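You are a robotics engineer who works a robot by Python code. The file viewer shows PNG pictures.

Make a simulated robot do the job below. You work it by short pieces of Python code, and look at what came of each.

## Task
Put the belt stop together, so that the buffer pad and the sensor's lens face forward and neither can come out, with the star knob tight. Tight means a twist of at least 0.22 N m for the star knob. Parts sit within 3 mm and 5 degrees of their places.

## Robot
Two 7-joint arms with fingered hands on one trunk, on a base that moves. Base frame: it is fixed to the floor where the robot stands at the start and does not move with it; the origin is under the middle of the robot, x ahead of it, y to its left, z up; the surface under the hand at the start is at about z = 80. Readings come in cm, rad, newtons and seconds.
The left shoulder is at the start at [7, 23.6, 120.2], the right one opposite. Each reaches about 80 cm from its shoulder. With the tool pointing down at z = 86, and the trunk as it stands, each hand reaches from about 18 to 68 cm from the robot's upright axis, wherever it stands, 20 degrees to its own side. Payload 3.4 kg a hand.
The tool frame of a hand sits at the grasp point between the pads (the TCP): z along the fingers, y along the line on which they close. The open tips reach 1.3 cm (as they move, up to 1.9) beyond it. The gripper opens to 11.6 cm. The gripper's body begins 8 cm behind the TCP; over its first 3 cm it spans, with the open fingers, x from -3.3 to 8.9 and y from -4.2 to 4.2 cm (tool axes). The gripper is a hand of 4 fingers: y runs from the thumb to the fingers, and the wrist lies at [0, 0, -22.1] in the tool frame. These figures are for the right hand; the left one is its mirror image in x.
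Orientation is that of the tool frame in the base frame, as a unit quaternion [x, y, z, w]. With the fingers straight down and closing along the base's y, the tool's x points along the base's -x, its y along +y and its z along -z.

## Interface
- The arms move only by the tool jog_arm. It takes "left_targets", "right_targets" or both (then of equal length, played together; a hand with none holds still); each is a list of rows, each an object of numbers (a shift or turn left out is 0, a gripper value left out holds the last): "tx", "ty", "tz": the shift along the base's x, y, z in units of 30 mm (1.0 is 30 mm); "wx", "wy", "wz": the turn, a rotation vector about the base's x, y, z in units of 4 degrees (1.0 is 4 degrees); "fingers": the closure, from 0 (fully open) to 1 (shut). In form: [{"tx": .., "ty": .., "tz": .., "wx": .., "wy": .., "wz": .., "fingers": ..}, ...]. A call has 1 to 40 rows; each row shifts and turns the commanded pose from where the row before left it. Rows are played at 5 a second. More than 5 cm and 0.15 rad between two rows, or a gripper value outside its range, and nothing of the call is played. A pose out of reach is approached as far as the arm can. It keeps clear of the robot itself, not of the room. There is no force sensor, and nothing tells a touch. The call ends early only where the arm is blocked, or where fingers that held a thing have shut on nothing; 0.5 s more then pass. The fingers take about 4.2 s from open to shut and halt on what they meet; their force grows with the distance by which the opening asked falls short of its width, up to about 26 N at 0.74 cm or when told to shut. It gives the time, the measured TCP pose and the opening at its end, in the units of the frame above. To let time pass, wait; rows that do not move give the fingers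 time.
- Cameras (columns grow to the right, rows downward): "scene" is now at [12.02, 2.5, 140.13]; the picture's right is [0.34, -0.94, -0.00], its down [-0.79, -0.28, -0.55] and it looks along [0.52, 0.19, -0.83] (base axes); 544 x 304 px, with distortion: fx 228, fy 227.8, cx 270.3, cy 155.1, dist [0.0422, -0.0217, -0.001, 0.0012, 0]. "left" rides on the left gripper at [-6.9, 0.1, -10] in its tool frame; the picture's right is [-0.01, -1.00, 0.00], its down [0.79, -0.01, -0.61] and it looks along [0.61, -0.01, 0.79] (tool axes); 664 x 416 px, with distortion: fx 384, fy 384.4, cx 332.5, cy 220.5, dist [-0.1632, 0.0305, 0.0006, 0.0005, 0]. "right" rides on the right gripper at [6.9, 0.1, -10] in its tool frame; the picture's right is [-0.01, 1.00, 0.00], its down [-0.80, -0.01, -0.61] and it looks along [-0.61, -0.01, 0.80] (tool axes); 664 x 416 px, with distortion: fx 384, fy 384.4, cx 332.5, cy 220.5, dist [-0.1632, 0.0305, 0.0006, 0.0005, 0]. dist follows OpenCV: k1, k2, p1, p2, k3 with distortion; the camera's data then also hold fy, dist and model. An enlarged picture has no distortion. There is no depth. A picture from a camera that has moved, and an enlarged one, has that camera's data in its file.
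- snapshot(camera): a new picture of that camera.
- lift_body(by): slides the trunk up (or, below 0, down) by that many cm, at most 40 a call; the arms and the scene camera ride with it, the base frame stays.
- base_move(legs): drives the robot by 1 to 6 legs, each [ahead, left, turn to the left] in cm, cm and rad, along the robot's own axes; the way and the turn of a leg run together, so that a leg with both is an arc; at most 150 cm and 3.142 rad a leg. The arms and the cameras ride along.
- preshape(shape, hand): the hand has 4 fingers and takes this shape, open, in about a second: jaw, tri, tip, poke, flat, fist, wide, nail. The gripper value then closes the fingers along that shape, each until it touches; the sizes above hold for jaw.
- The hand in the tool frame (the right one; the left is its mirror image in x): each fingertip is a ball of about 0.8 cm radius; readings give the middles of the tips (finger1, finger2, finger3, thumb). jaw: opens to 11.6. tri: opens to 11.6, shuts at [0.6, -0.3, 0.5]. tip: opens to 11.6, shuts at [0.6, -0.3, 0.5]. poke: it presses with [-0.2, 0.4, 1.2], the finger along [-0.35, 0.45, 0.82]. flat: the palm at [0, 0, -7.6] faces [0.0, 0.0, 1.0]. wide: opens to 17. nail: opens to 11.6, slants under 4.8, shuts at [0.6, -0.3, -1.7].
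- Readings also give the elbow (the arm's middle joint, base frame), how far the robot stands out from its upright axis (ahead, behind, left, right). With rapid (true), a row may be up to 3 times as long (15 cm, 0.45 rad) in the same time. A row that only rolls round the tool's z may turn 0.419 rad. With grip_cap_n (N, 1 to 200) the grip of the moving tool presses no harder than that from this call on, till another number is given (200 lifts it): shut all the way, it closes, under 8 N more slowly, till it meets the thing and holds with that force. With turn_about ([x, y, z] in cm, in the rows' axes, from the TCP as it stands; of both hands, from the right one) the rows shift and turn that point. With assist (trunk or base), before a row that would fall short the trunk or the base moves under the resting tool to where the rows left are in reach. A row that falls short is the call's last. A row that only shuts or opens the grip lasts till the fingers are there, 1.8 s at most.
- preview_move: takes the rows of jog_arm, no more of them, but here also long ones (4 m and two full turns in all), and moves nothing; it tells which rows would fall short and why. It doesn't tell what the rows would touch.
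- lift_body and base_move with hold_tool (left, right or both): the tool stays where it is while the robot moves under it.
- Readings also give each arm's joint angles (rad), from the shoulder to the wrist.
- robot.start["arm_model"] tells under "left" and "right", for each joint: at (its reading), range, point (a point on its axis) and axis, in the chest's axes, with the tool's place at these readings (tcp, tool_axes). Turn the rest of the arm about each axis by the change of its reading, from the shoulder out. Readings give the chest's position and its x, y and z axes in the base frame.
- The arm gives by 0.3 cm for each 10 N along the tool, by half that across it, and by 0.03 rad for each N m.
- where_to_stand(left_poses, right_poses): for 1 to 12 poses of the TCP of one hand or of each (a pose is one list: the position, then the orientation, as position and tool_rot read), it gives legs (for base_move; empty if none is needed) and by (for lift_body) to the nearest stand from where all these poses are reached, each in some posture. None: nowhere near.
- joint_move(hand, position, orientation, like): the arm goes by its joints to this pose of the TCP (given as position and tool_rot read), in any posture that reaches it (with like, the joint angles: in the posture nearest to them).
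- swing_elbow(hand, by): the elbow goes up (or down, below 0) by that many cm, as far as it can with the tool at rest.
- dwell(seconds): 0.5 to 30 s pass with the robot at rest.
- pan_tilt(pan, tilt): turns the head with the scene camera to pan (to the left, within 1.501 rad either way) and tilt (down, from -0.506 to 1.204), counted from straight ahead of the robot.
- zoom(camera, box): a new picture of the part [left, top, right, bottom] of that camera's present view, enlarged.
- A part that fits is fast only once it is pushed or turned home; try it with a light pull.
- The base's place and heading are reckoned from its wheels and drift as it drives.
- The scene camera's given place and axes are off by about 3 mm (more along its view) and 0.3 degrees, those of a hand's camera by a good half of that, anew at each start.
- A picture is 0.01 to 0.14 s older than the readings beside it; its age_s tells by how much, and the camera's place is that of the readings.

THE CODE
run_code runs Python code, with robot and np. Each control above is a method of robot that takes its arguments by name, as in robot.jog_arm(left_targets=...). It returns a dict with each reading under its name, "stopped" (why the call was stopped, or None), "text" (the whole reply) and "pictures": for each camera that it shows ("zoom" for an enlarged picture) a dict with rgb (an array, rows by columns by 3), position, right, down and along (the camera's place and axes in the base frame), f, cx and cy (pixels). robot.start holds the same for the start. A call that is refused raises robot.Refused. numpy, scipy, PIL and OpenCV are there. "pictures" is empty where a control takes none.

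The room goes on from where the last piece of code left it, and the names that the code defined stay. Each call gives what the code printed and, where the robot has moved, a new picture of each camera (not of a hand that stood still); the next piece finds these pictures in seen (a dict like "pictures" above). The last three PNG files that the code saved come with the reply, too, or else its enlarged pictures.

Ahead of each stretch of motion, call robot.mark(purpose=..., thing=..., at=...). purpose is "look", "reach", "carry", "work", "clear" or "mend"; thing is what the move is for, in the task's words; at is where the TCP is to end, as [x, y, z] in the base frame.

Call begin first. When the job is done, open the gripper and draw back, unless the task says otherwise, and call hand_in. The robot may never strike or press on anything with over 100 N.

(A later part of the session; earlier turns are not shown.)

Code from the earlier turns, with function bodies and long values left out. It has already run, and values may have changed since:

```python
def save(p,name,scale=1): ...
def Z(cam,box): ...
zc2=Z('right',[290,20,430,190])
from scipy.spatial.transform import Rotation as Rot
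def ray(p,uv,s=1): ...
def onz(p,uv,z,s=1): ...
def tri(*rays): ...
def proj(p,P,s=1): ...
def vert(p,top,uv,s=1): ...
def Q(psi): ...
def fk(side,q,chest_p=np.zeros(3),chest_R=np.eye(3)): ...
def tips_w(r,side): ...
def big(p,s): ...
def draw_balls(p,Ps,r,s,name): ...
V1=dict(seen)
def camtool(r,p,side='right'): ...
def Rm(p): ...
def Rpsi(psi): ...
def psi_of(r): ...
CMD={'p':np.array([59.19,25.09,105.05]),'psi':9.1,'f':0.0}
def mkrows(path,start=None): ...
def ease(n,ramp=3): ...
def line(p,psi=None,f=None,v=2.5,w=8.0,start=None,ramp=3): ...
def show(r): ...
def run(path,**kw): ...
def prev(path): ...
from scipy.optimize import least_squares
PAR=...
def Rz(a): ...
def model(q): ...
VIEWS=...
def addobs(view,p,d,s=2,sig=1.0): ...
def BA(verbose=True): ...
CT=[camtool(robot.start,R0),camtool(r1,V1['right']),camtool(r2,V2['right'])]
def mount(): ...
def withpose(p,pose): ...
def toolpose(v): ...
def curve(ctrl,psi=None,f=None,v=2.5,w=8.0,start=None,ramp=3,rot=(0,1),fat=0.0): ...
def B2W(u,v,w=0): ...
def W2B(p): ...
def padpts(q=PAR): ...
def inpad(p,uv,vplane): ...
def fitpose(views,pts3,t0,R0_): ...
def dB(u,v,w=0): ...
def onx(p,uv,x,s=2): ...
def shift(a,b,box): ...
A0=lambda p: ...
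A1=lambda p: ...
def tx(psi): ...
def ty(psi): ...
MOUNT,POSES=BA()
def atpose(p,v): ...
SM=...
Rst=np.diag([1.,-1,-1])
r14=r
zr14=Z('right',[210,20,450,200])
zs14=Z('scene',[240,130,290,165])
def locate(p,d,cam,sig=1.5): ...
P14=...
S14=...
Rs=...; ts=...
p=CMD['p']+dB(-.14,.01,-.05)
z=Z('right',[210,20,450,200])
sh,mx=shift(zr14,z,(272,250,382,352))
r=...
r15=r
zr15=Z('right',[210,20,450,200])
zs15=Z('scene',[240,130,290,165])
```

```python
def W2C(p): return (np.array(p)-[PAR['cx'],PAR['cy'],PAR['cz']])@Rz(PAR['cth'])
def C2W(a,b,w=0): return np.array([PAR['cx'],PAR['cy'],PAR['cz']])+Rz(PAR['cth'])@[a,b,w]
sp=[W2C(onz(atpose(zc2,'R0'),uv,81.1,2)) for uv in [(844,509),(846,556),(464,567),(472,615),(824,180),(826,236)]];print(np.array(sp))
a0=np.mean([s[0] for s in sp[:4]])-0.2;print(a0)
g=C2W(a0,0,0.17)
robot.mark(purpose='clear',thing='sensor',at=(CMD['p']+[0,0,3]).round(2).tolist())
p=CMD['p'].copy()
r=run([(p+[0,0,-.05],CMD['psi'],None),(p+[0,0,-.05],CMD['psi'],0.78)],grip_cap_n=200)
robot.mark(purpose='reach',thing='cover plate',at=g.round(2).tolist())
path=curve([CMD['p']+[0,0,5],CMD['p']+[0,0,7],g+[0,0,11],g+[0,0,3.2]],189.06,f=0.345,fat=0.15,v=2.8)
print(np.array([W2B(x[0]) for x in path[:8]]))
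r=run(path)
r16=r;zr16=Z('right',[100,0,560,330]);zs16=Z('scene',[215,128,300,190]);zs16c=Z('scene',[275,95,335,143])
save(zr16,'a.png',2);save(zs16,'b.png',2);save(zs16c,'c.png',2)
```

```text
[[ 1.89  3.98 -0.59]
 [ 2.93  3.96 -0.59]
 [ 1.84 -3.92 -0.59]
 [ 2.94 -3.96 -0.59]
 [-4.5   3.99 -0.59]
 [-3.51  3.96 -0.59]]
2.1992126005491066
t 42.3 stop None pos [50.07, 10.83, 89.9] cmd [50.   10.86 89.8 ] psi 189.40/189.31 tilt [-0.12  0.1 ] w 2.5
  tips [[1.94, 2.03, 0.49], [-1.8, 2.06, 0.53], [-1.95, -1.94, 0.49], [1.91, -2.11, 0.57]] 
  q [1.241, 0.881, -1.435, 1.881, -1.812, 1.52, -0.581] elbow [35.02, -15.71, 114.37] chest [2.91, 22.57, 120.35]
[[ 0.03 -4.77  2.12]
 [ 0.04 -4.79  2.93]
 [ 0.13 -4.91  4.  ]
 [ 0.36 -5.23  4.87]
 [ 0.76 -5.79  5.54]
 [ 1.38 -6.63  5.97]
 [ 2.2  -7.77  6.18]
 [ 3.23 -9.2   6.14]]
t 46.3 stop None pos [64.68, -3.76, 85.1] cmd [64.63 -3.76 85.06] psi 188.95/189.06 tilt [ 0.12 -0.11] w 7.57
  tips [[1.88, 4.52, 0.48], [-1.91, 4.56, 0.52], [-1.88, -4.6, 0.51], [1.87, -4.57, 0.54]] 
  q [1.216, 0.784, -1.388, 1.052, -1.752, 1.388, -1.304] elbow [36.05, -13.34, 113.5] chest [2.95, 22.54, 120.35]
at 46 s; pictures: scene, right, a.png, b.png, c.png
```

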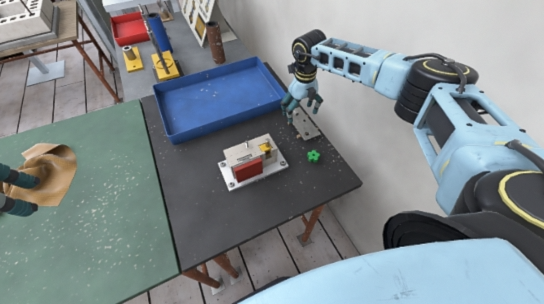

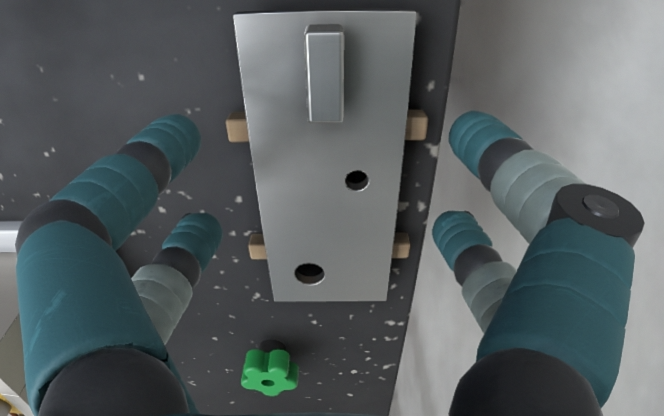

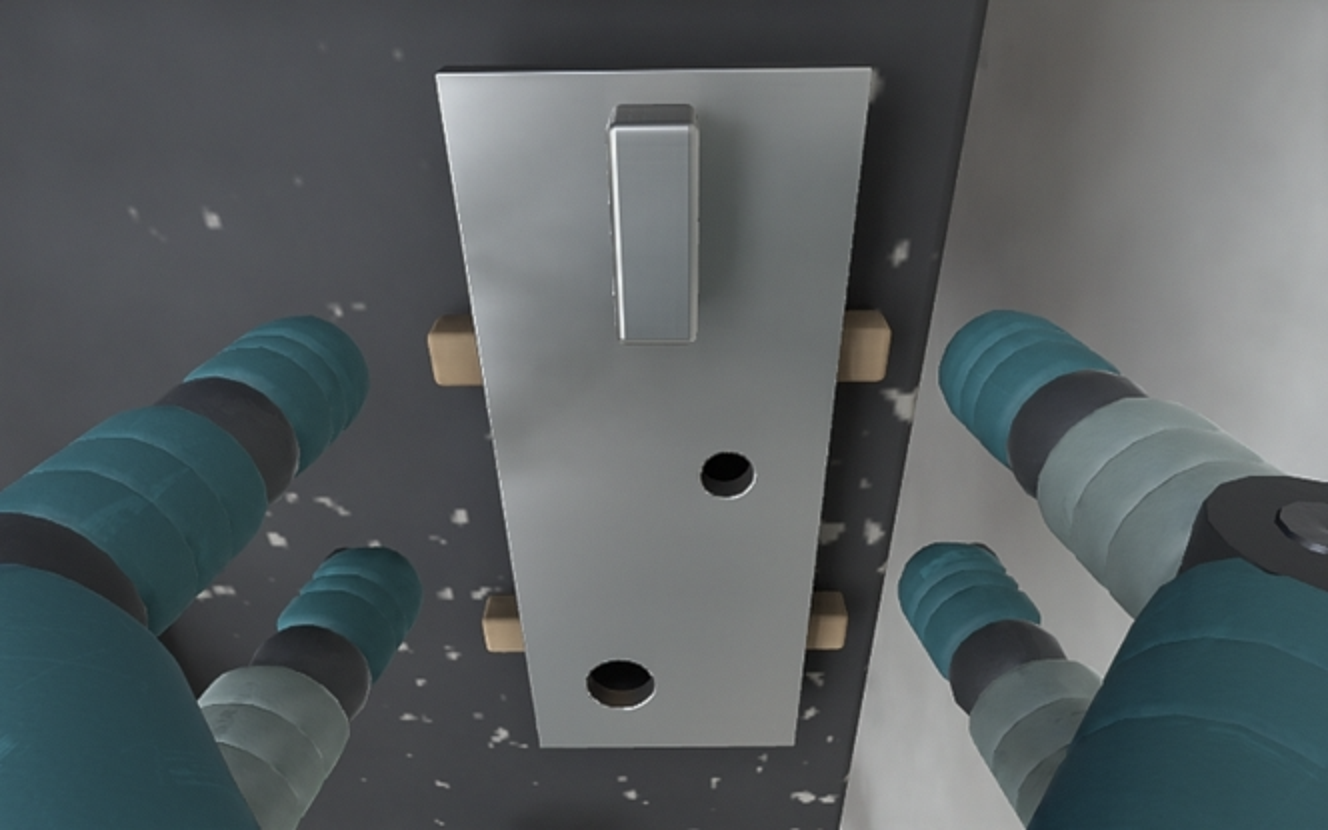

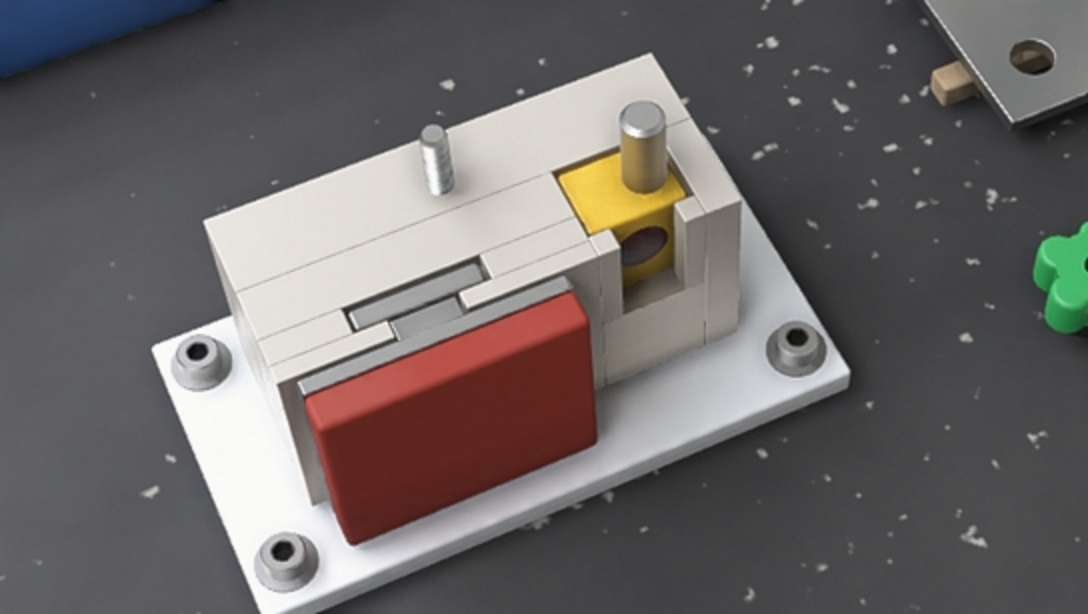

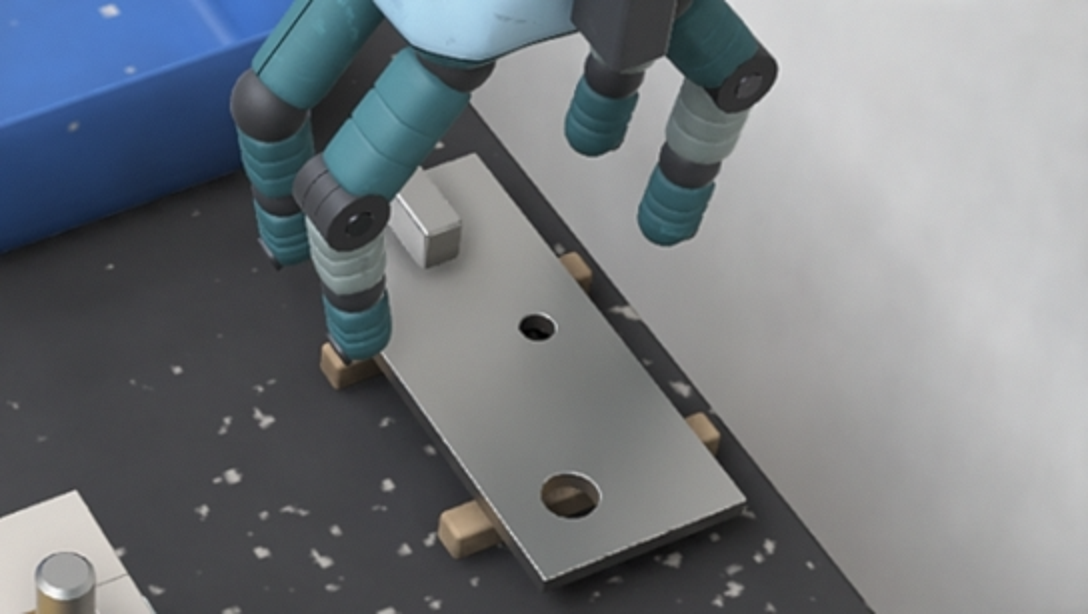

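```python
VIEWS['R16']=('right',zr16,False)
for rr,zz in ((r14,zr14),(r15,zr15),(r16,zr16)): CT.append(camtool(rr,zz))
addobs('R16',zr16,dict(cFL=(436,73),cFR=(872,68),cNL=(540,747),cNR=(795,745),small=(727.5,474),big=(620.5,685)))
MOUNT,POSES=BA();mt=mount();print(mt[0])
tt,Rt=toolpose('R16');print('tcp',tt,W2C(tt),psi_of({'right_tool_rot':Rot.from_matrix(Rt).as_quat()}))
pw=atpose(zr16,'R16')
print([W2C(onz(pw,uv,PAR['cz'],2)) for uv in [(700,474),(755,474),(586,685),(655,685)]],[W2C(onz(pw,uv,PAR['cz']-.6,2)) for uv in [(450,330),(450,386)]])
print('tray rim',tri(ray(V1['right'],(470,160)),ray(V1['scene'],(165,136))))
pt=withpose(zr16,mt)
for uv,tip in (((369,378),[1.9,-4.585,.5]),((939,372),[1.9,4.585,.5]),((422,592),[-1.9,-4.585,.5]),((899,590),[-1.9,4.585,.5]),((305,315),[1.9,-4.585,.5]),((1000,310),[1.9,4.585,.5]),((370,546),[-1.9,-4.585,.5]),((950,542),[-1.9,4.585,.5])):
    o,d=ray(pt,uv,2);print(round(np.linalg.norm(np.cross(np.array(tip)-o,d)),3),end=' ')
zk16=Z('right',[215,325,327,400]);save(zk16,'a.png',2)
```

```text
bx=49.23(0.03) by=15.58(0.03) bz=88.11(0.18) bth=9.15(0.11) L=6.97(0.02) D=5.96(0.02) H=6.92(0.03) ul=0.59(0.01) ut=1.49(0.01) uw=0.70(0.01) up=3.24(0.01) vT=2.50(0.01) hT=2.07(0.01) hN=1.08(0.01) vP=-4.19(0.01) hP=1.68(0.01) hW=1.01(0.01) dP=3.46(0.03) su=4.18(0.02) sv=0.49(0.02) sh=2.42(0.03) cx=62.48(0.05) cy=-4.06(0.05) cz=81.68(0.18) cth=9.15(0.13) cL=6.96(0.02) cD=2.98(0.01) c1a=0.50(0.02) c1b=-1.21(0.02) c2a=-4.89(0.02) c2b=1.00(0.02) px=39.72(0.03) py=12.35(0.03) pz=87.02(0.18) pth=32.30(0.14) pst=0.51(0.01) pT0=-0.69(0.01) pT1=-1.36(0.01) pTh=1.85(0.01) pNh=0.96(0.01) pNz=-0.21(0.02) pW=3.90(0.01) pTz=-0.02(0.02)
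scene [0.27 0.01 0.31] [-0.15 -0.35  0.07]
right [0.17 0.1  0.12] [-0.15  0.29  0.06]
odo [0.02 0.2 ] -0.022625867904531968
rms 0.4575010237555892 prior [ 1.1  0.   0.7 -0.5 -1.2  0.3  1.1  0.7  0.5 -0.9  1.7  0.4  0.   0.5
 -0.1  0.   0.1 -0.2 -0.2 -0.5  0.5 -0.  -0.   0.6 -0.3  0.4  0.1 -0.1
 -0.3  0.1  0.   0.2 -0.4 -0.4 -0.1 -0.5  0.6  0.4  0.4  0.1  0.4 -0.7
  0.   0.2 -0.1 -0.8  1.5 -0.2 -0.8  0.  -0.2 -1.5 -0.2  0.3 -0.6 -0.
 -0.7  1.1 -0.2  1.2  0.1 -0.6  0.4  1.9 -0.2 -1.3  0.9  0.2  0.2 -0.2
 -0.9  0.6 -0.3  0.3  0. ]
[(('S0', 'TFL'), array([ 0.2, -1.7]))]
[  6.69   0.21 -10.15]
tcp [64.54 -3.72 84.98] [2.08 0.01 3.3 ] (np.float64(189.02873882144294), array([ 0.09, -0.01]))
[array([ 0.52, -0.69,  0.  ]), array([ 0.5, -1.7,  0. ]), array([-4.89,  1.77,  0.  ]), array([-4.91,  0.25,  0.  ])] [array([ 3.05,  3.56, -0.6 ]), array([ 2.02,  3.74, -0.6 ])]
tray rim (array([66.88, 39.35, 84.66]), [0.497, 0.497])
0.763 0.818 0.768 0.776 0.628 0.621 0.668 0.652
at 46 s; pictures: a.png
```

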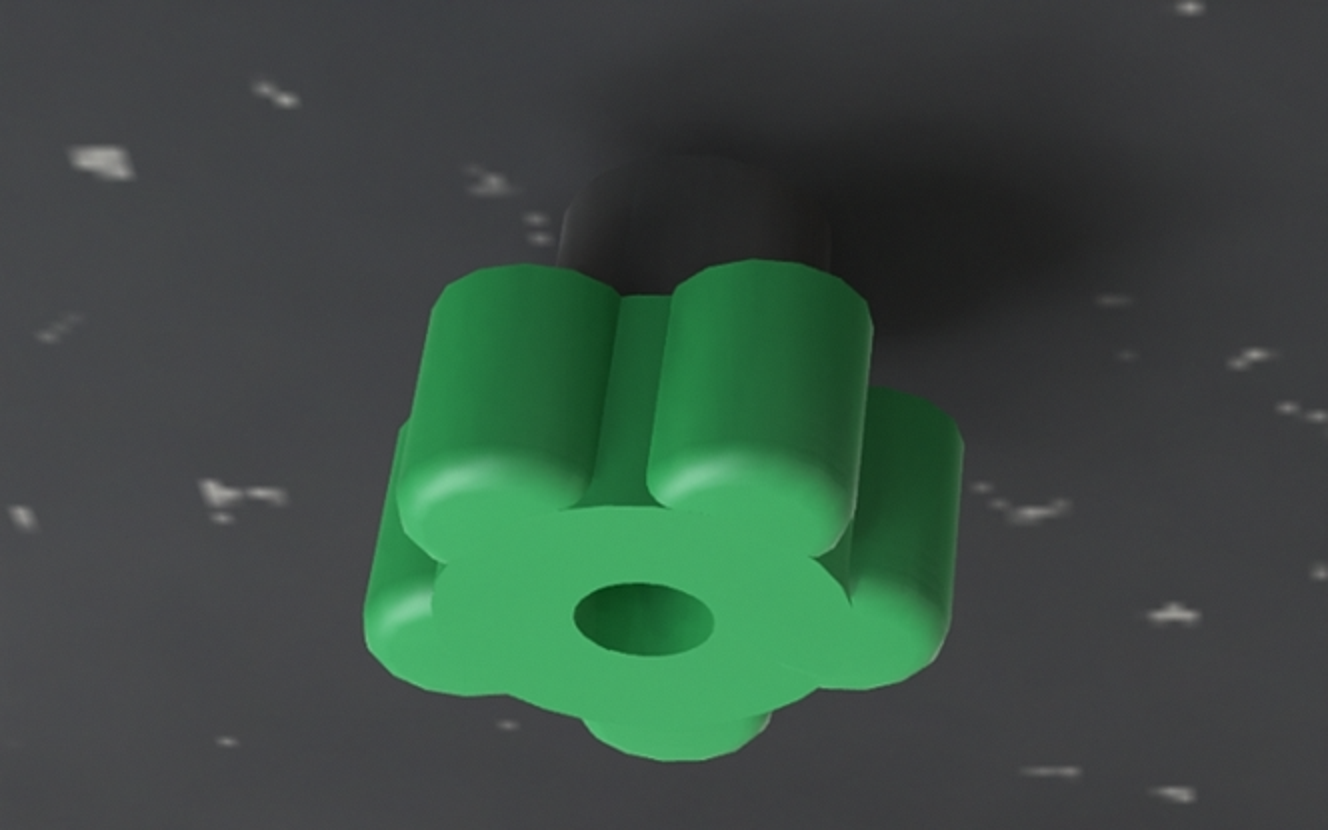

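```python
p=CMD['p']+Rz(9.15)@[.25,0,-3.12]
path=line(p,CMD['psi']+.15,0.42,v=1.0,ramp=2)
r=run(path)
r17=r;zr17=Z('right',[100,0,560,370]);zs17=Z('scene',[275,100,330,143])
save(zr17,'a.png',2);save(zs17,'c.png',2)
```

```text
t 47.8 stop None pos [64.92, -3.71, 81.97] cmd [64.87 -3.72 81.94] psi 188.83/189.21 tilt [ 0.24 -0.1 ] w 6.67
  tips [[1.94, 4.1, 0.56], [-1.9, 4.07, 0.53], [-1.86, -4.04, 0.49], [1.93, -4.19, 0.53]] 
  q [1.175, 0.726, -1.396, 0.949, -1.758, 1.326, -1.346] elbow [36.62, -12.21, 112.12] chest [2.96, 22.55, 120.35]
at 48 s; pictures: scene, right, a.png, c.png
```

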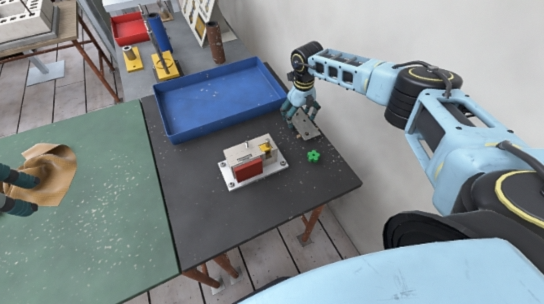

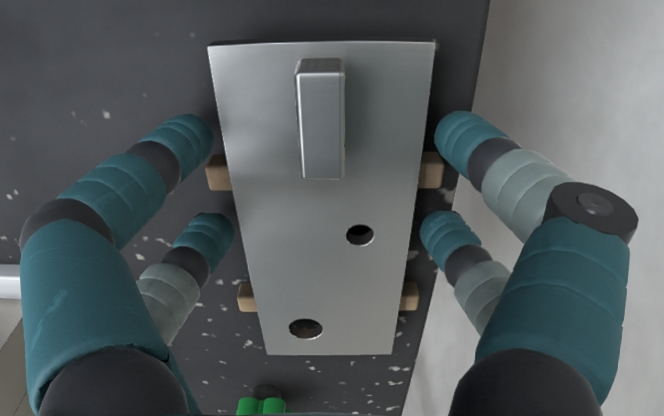

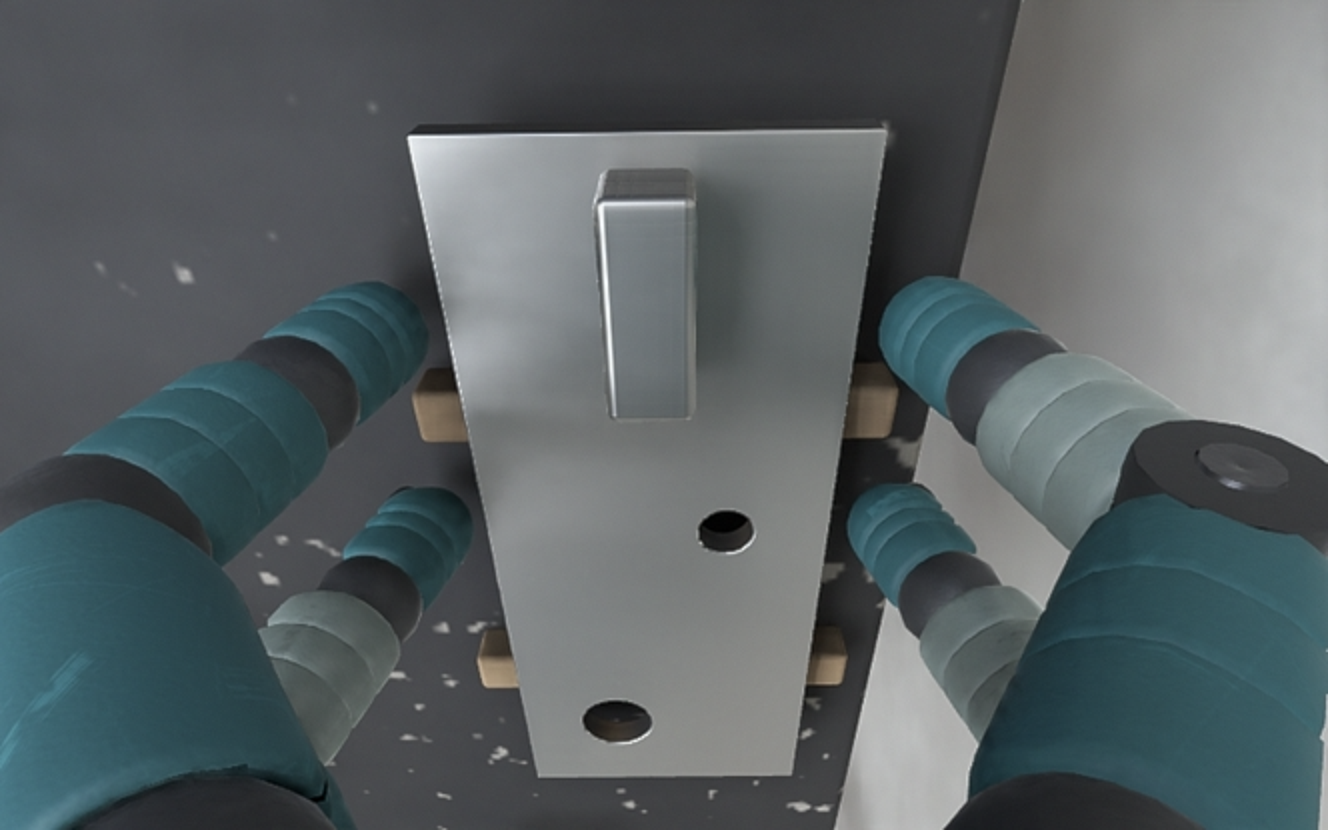

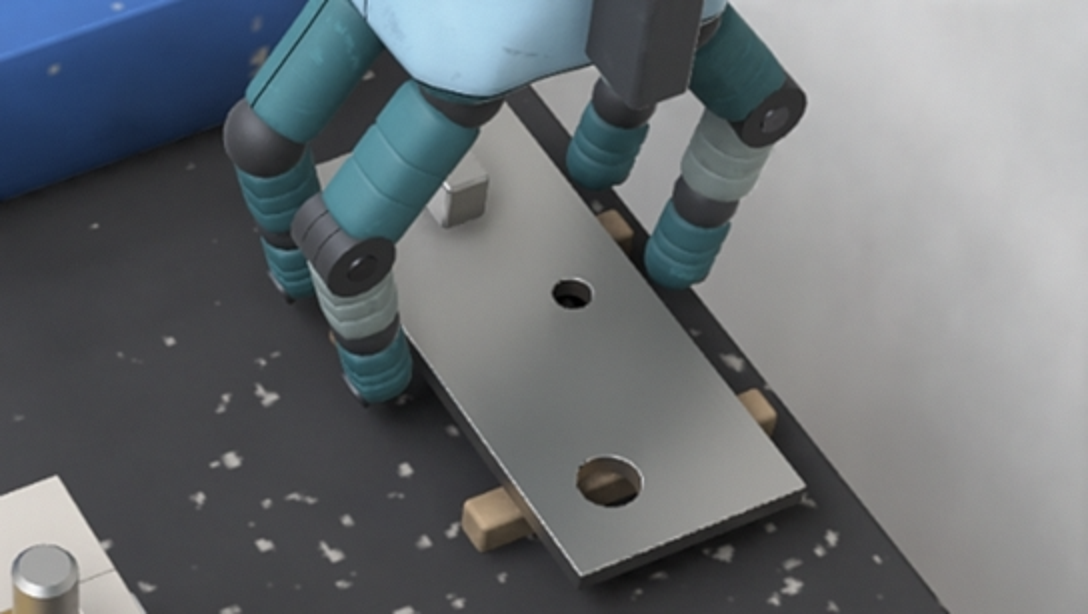

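```python
P17=locate(zr17,dict(cFL=(407,135),cFR=(887,128),cNL=(538,777),cNR=(792,775),small=(726,531),big=(617,722)),'right')
S17=locate(zs17,dict(cNL=(582,578),cNR=(806,486),small=(573,294),big=(610,481)),'scene')
POSES['R17']=P17;tt,Rt=toolpose('R17');print(W2C(tt))
T=np.array([[1.9,4.1,.52],[-1.9,4.1,.52],[-1.9,-4.1,.52],[1.9,-4.1,.52]])
print(W2C(tt+T@Rt.T))
draw_balls(withpose(zs17,S17),tt+T@Rt.T,.77,2,'a.png')
draw_balls(withpose(zr17,P17),tt+T@Rt.T,.77,2,'b.png')
```

```text
locate rms 0.42909118809515934 [-0.72 -0.2  -0.83  0.35 -0.02  0.02]
locate rms 0.776253590928526 [ 0.1  -0.02 -0.02 -0.01  0.05  0.22]
[ 2.41 -0.06  0.23]
[[ 4.3  -4.16 -0.3 ]
 [ 0.5  -4.15 -0.29]
 [ 0.53  4.05 -0.29]
 [ 4.33  4.04 -0.3 ]]
at 48 s; pictures: a.png, b.png
```

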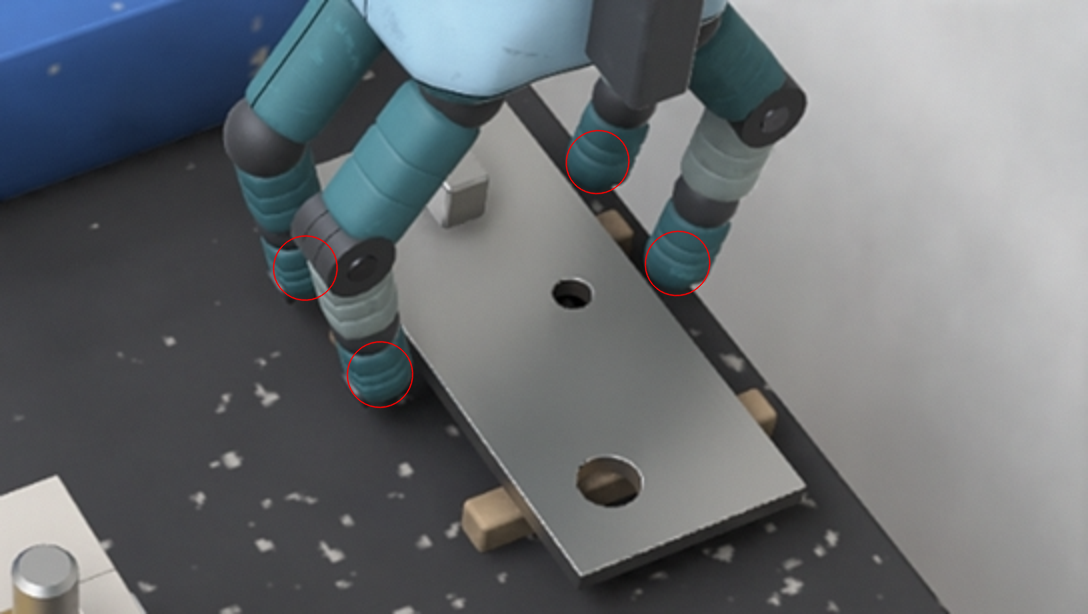

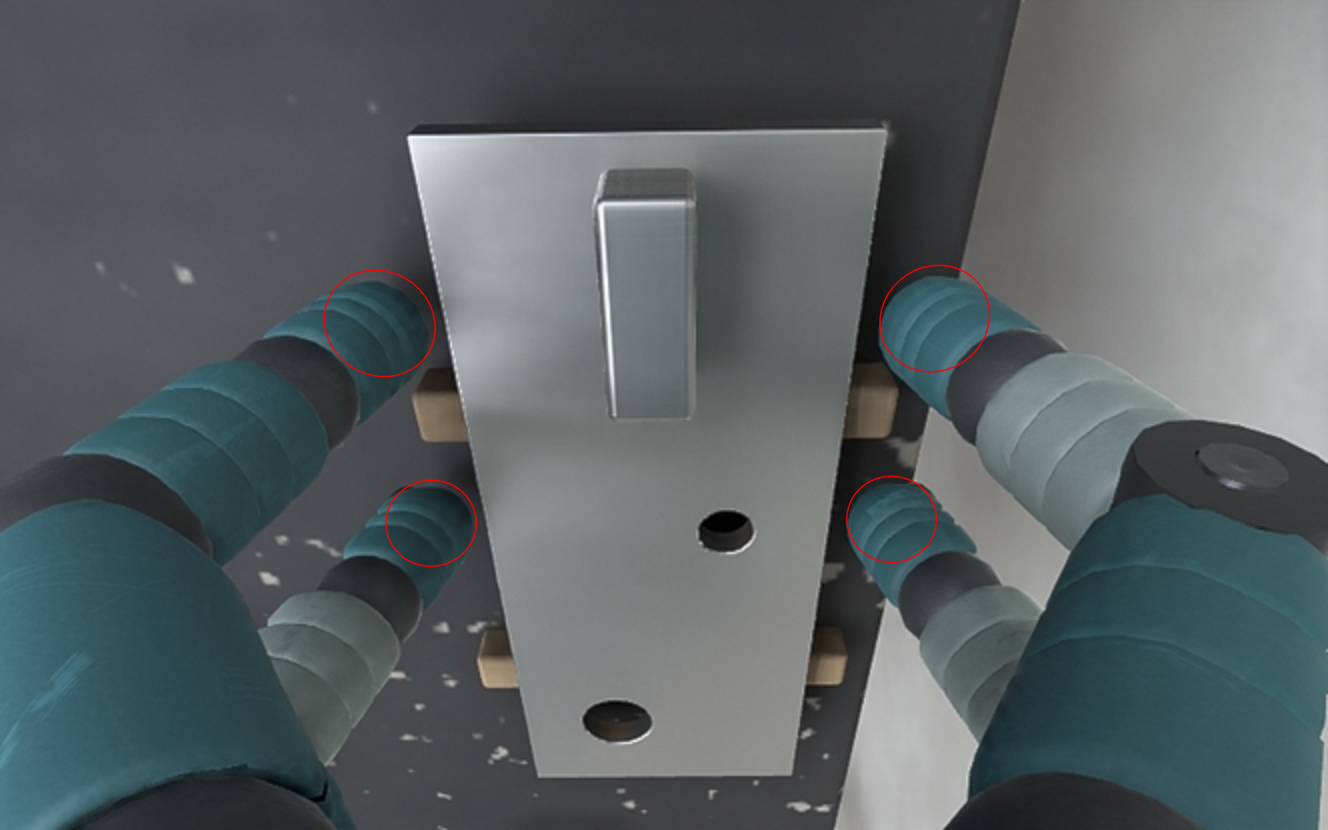

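```python
p=CMD['p']+[0,.03,-.08]
r=run([(p,CMD['psi'],None),(p,CMD['psi'],0.55),(p,CMD['psi'],None)])
zr18=Z('right',[100,0,560,370])
if 5.4<r['right_grip_width']<6.2:
    robot.mark(purpose='carry',thing='cover plate',at=B2W(2.98,2.4,1.2).round(2).tolist())
    r=run(line(CMD['p']+[0,0,1.3],v=0.6,ramp=2))
r19=r;zr19=Z('right',[100,0,560,370]);zs19=Z('scene',[275,100,330,143])
save(zr18,'a.png',2);save(zr19,'b.png',2);save(zs19,'c.png',2)
```

```text
t 49.3 stop None pos [65.02, -3.69, 81.77] cmd [64.87 -3.69 81.86] psi 188.95/189.21 tilt [ 0.12 -0.11] w 5.49
  tips [[1.87, 3.55, 0.56], [-1.93, 3.52, 0.48], [-1.88, -3.57, 0.52], [1.92, -3.64, 0.42]] 
  q [1.175, 0.723, -1.396, 0.946, -1.758, 1.323, -1.346] elbow [36.61, -12.17, 112.42] chest [2.96, 22.54, 120.35]
t 50.6 stop None pos [64.98, -3.79, 83.19] cmd [64.87 -3.69 83.16] psi 188.95/189.21 tilt [ 0.12 -0.11] w 5.49
  tips [[1.87, 3.55, 0.56], [-1.93, 3.52, 0.48], [-1.88, -3.57, 0.52], [1.92, -3.64, 0.42]] 
  q [1.192, 0.747, -1.393, 0.99, -1.758, 1.347, -1.33] elbow [36.48, -12.7, 112.58] chest [3.13, 22.65, 120.26]
at 51 s; pictures: scene, right, a.png, b.png, c.png
```

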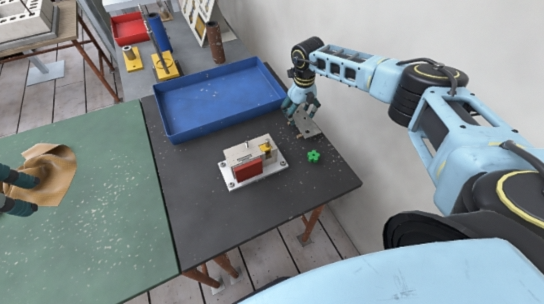

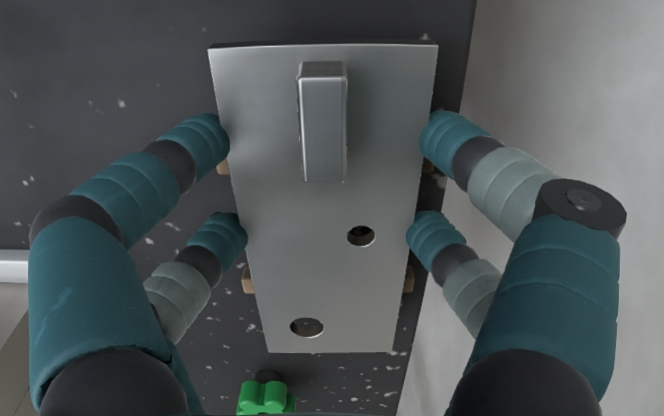

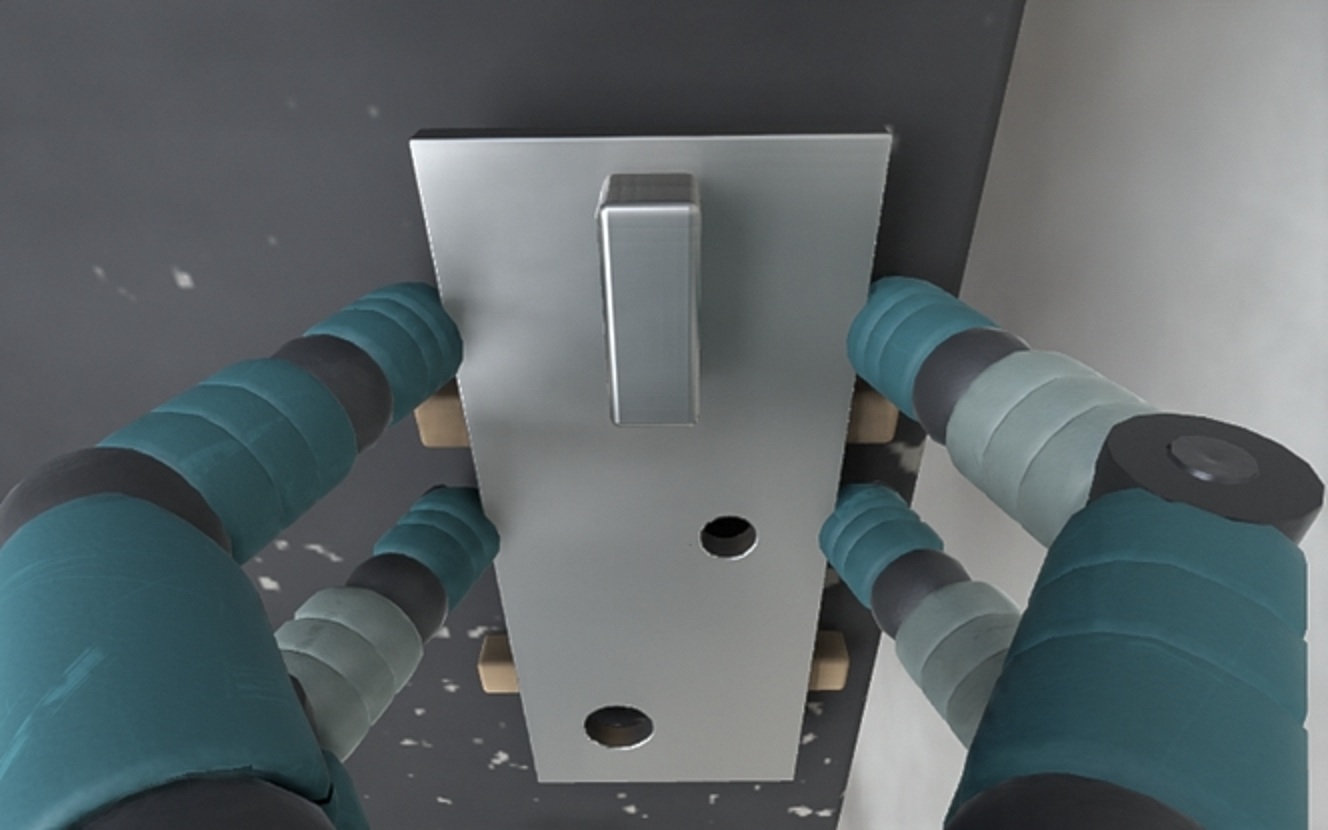

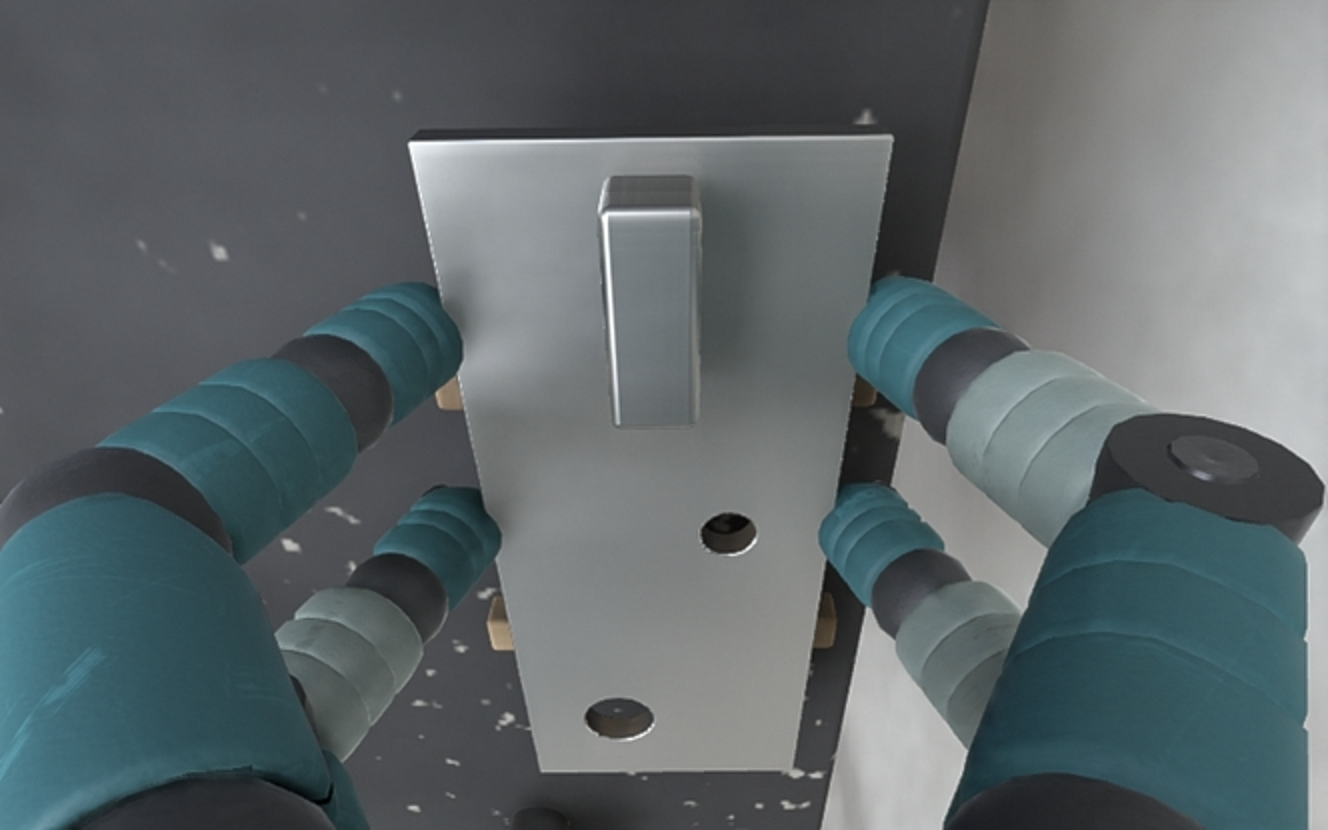

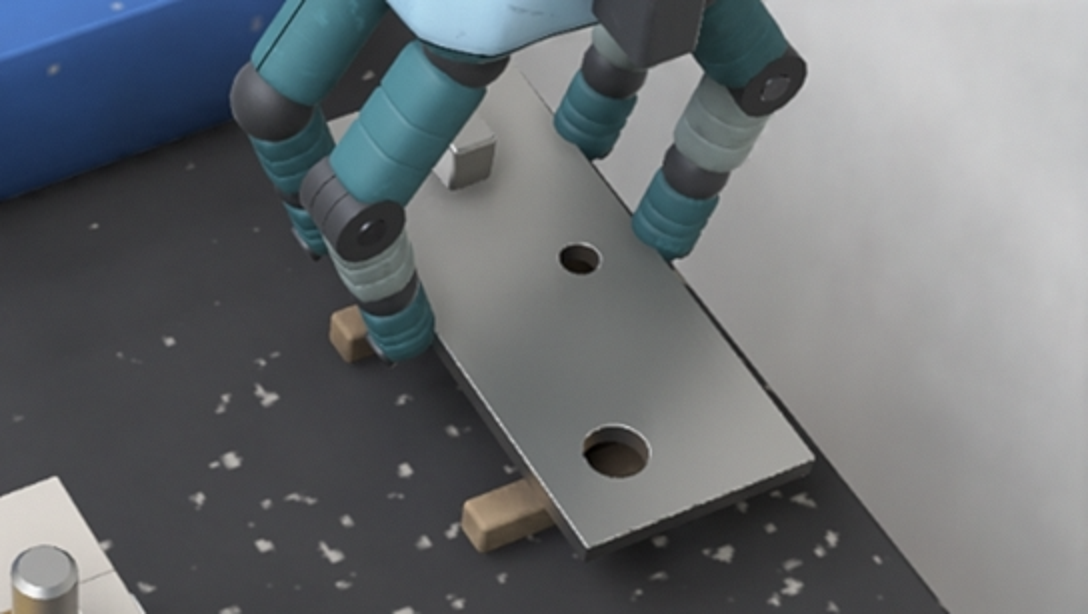

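```python
robot.dwell(seconds=1.0)
zr20=Z('right',[100,0,560,370])
print(shift(zr19,zr20,(285,343,335,375)),shift(zr19,zr20,(343,250,385,284)),shift(zr19,zr20,(295,80,355,115)))
def covpts():
    g=type('o',(),PAR);return {'cFL':(g.cL,g.cD,0),'cFR':(g.cL,-g.cD,0),'cNL':(-g.cL,g.cD,0),'cNR':(-g.cL,-g.cD,0),'small':(g.c1a,g.c1b,0),'big':(g.c2a,g.c2b,0)}
CV=covpts()
tc,Rc=fitpose([(withpose(zr19,mt),dict(cFL=(408,141),cFR=(894,135),cNL=(540,772),cNR=(793,770),small=(728,534),big=(619.5,719)))],CV,[-2.4,0,.2],Rst)
print(tc,np.degrees(Rot.from_matrix(Rc@Rst).as_rotvec()))
tc0,Rc0=fitpose([(withpose(zr18,mt),dict(cFL=(410,140),cFR=(892,133),cNL=(538,782),cNR=(794,780),small=(728,537),big=(619,727)))],CV,[-2.4,0,.2],Rst)
print(tc0,np.degrees(Rot.from_matrix(Rc0@Rst).as_rotvec()))
save(zr20,'a.png',2)
```

```text
(array([0, 0]), 0.996856153011322) (array([0, 0]), 0.9990829229354858) (array([0, 0]), 0.9993206262588501)
rms 0.4536371324461013 rot [ 0.1   1.41 -0.13]
[-2.45 -0.01  0.21] [-0.13  1.4  -0.13]
rms 0.610248837697773 rot [-0.07 -0.04 -0.11]
[-2.45 -0.01  0.13] [-0.06 -0.05 -0.11]
at 52 s; pictures: scene, a.png
```

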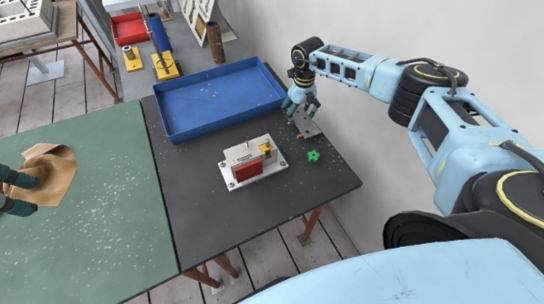

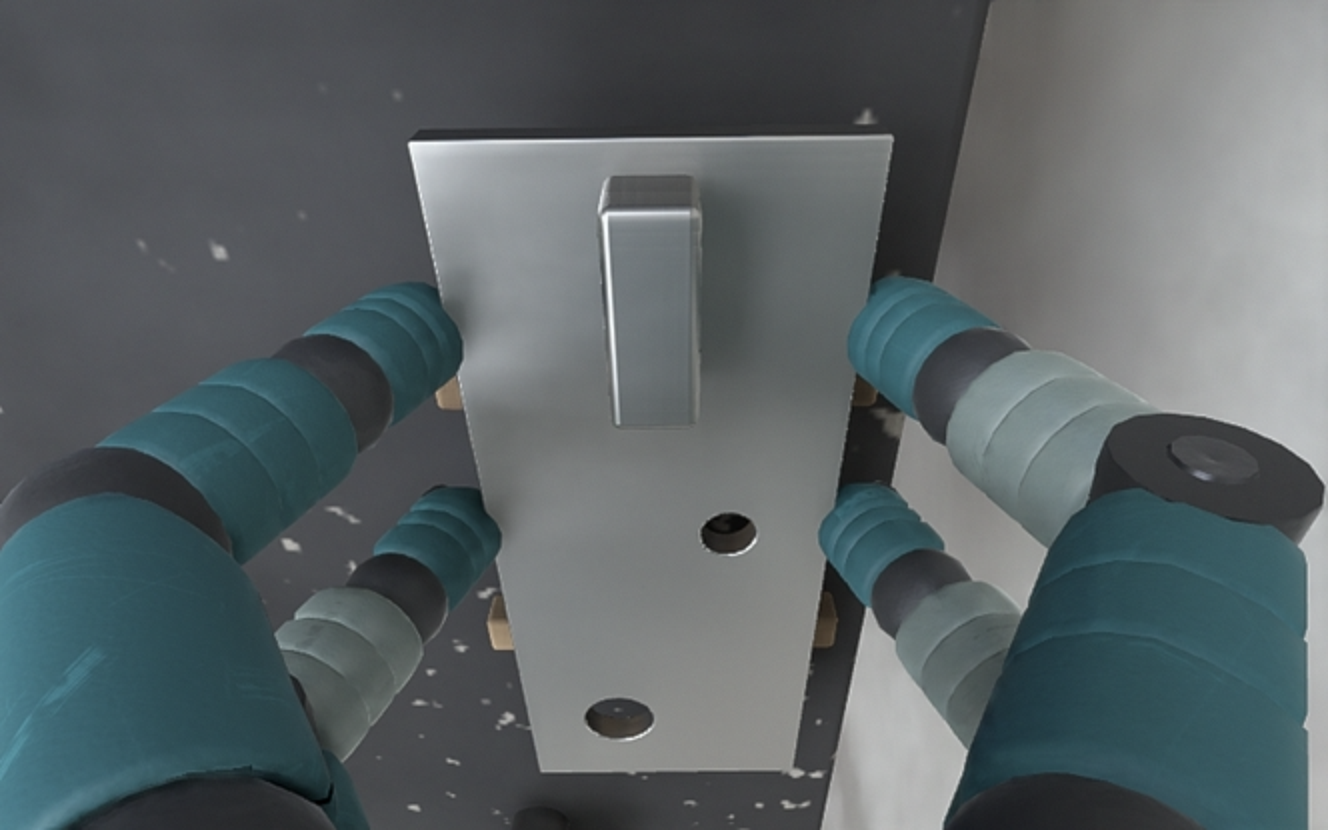

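```python
tg=B2W(2.98,2.44,4.4)+[-.05,0,0];psiC=279.15+.1
path=curve([CMD['p']+[0,0,9],[61,2,96],tg+[1,-2,2.5],tg],psiC,rot=(0.05,0.85),v=2.2,w=6,ramp=4)
for p,ps,_ in path:
    cs=W2B(p+Rpsi(ps).apply([[4.6,3,.8],[4.6,-3,.8],[-9.5,3,1],[-9.5,-3,1],[1.9,-4.4,1.3],[-1.9,-4.4,1.3]]))
    near=(cs[:,1]>-10)&(cs[:,0]<9)
    assert not near.any() or cs[:,2].min()>3.0,(p,ps,cs)
print(len(path))
r=run(path)
r21=r;zr21=Z('right',[100,0,560,370]);zs21=Z('scene',[210,125,295,185]);zr21b=Z('right',[260,200,420,360])
save(zr21,'a.png',2);save(zr21b,'b.png',2);save(zs21,'c.png',2)
```

```text
22
t 56.3 stop None pos [51.67, 18.53, 92.58] cmd [51.73 18.47 92.51] psi 278.92/279.25 tilt [0.24 0.1 ] w 5.49
  tips [[1.87, 3.55, 0.56], [-1.93, 3.52, 0.48], [-1.88, -3.57, 0.52], [1.92, -3.64, 0.42]] 
  q [1.332, 0.614, -1.44, 1.696, -1.765, 1.588, -2.072] elbow [38.51, -9.03, 114.98] chest [3.09, 22.78, 120.24]
at 56 s; pictures: scene, right, a.png, b.png, c.png
```

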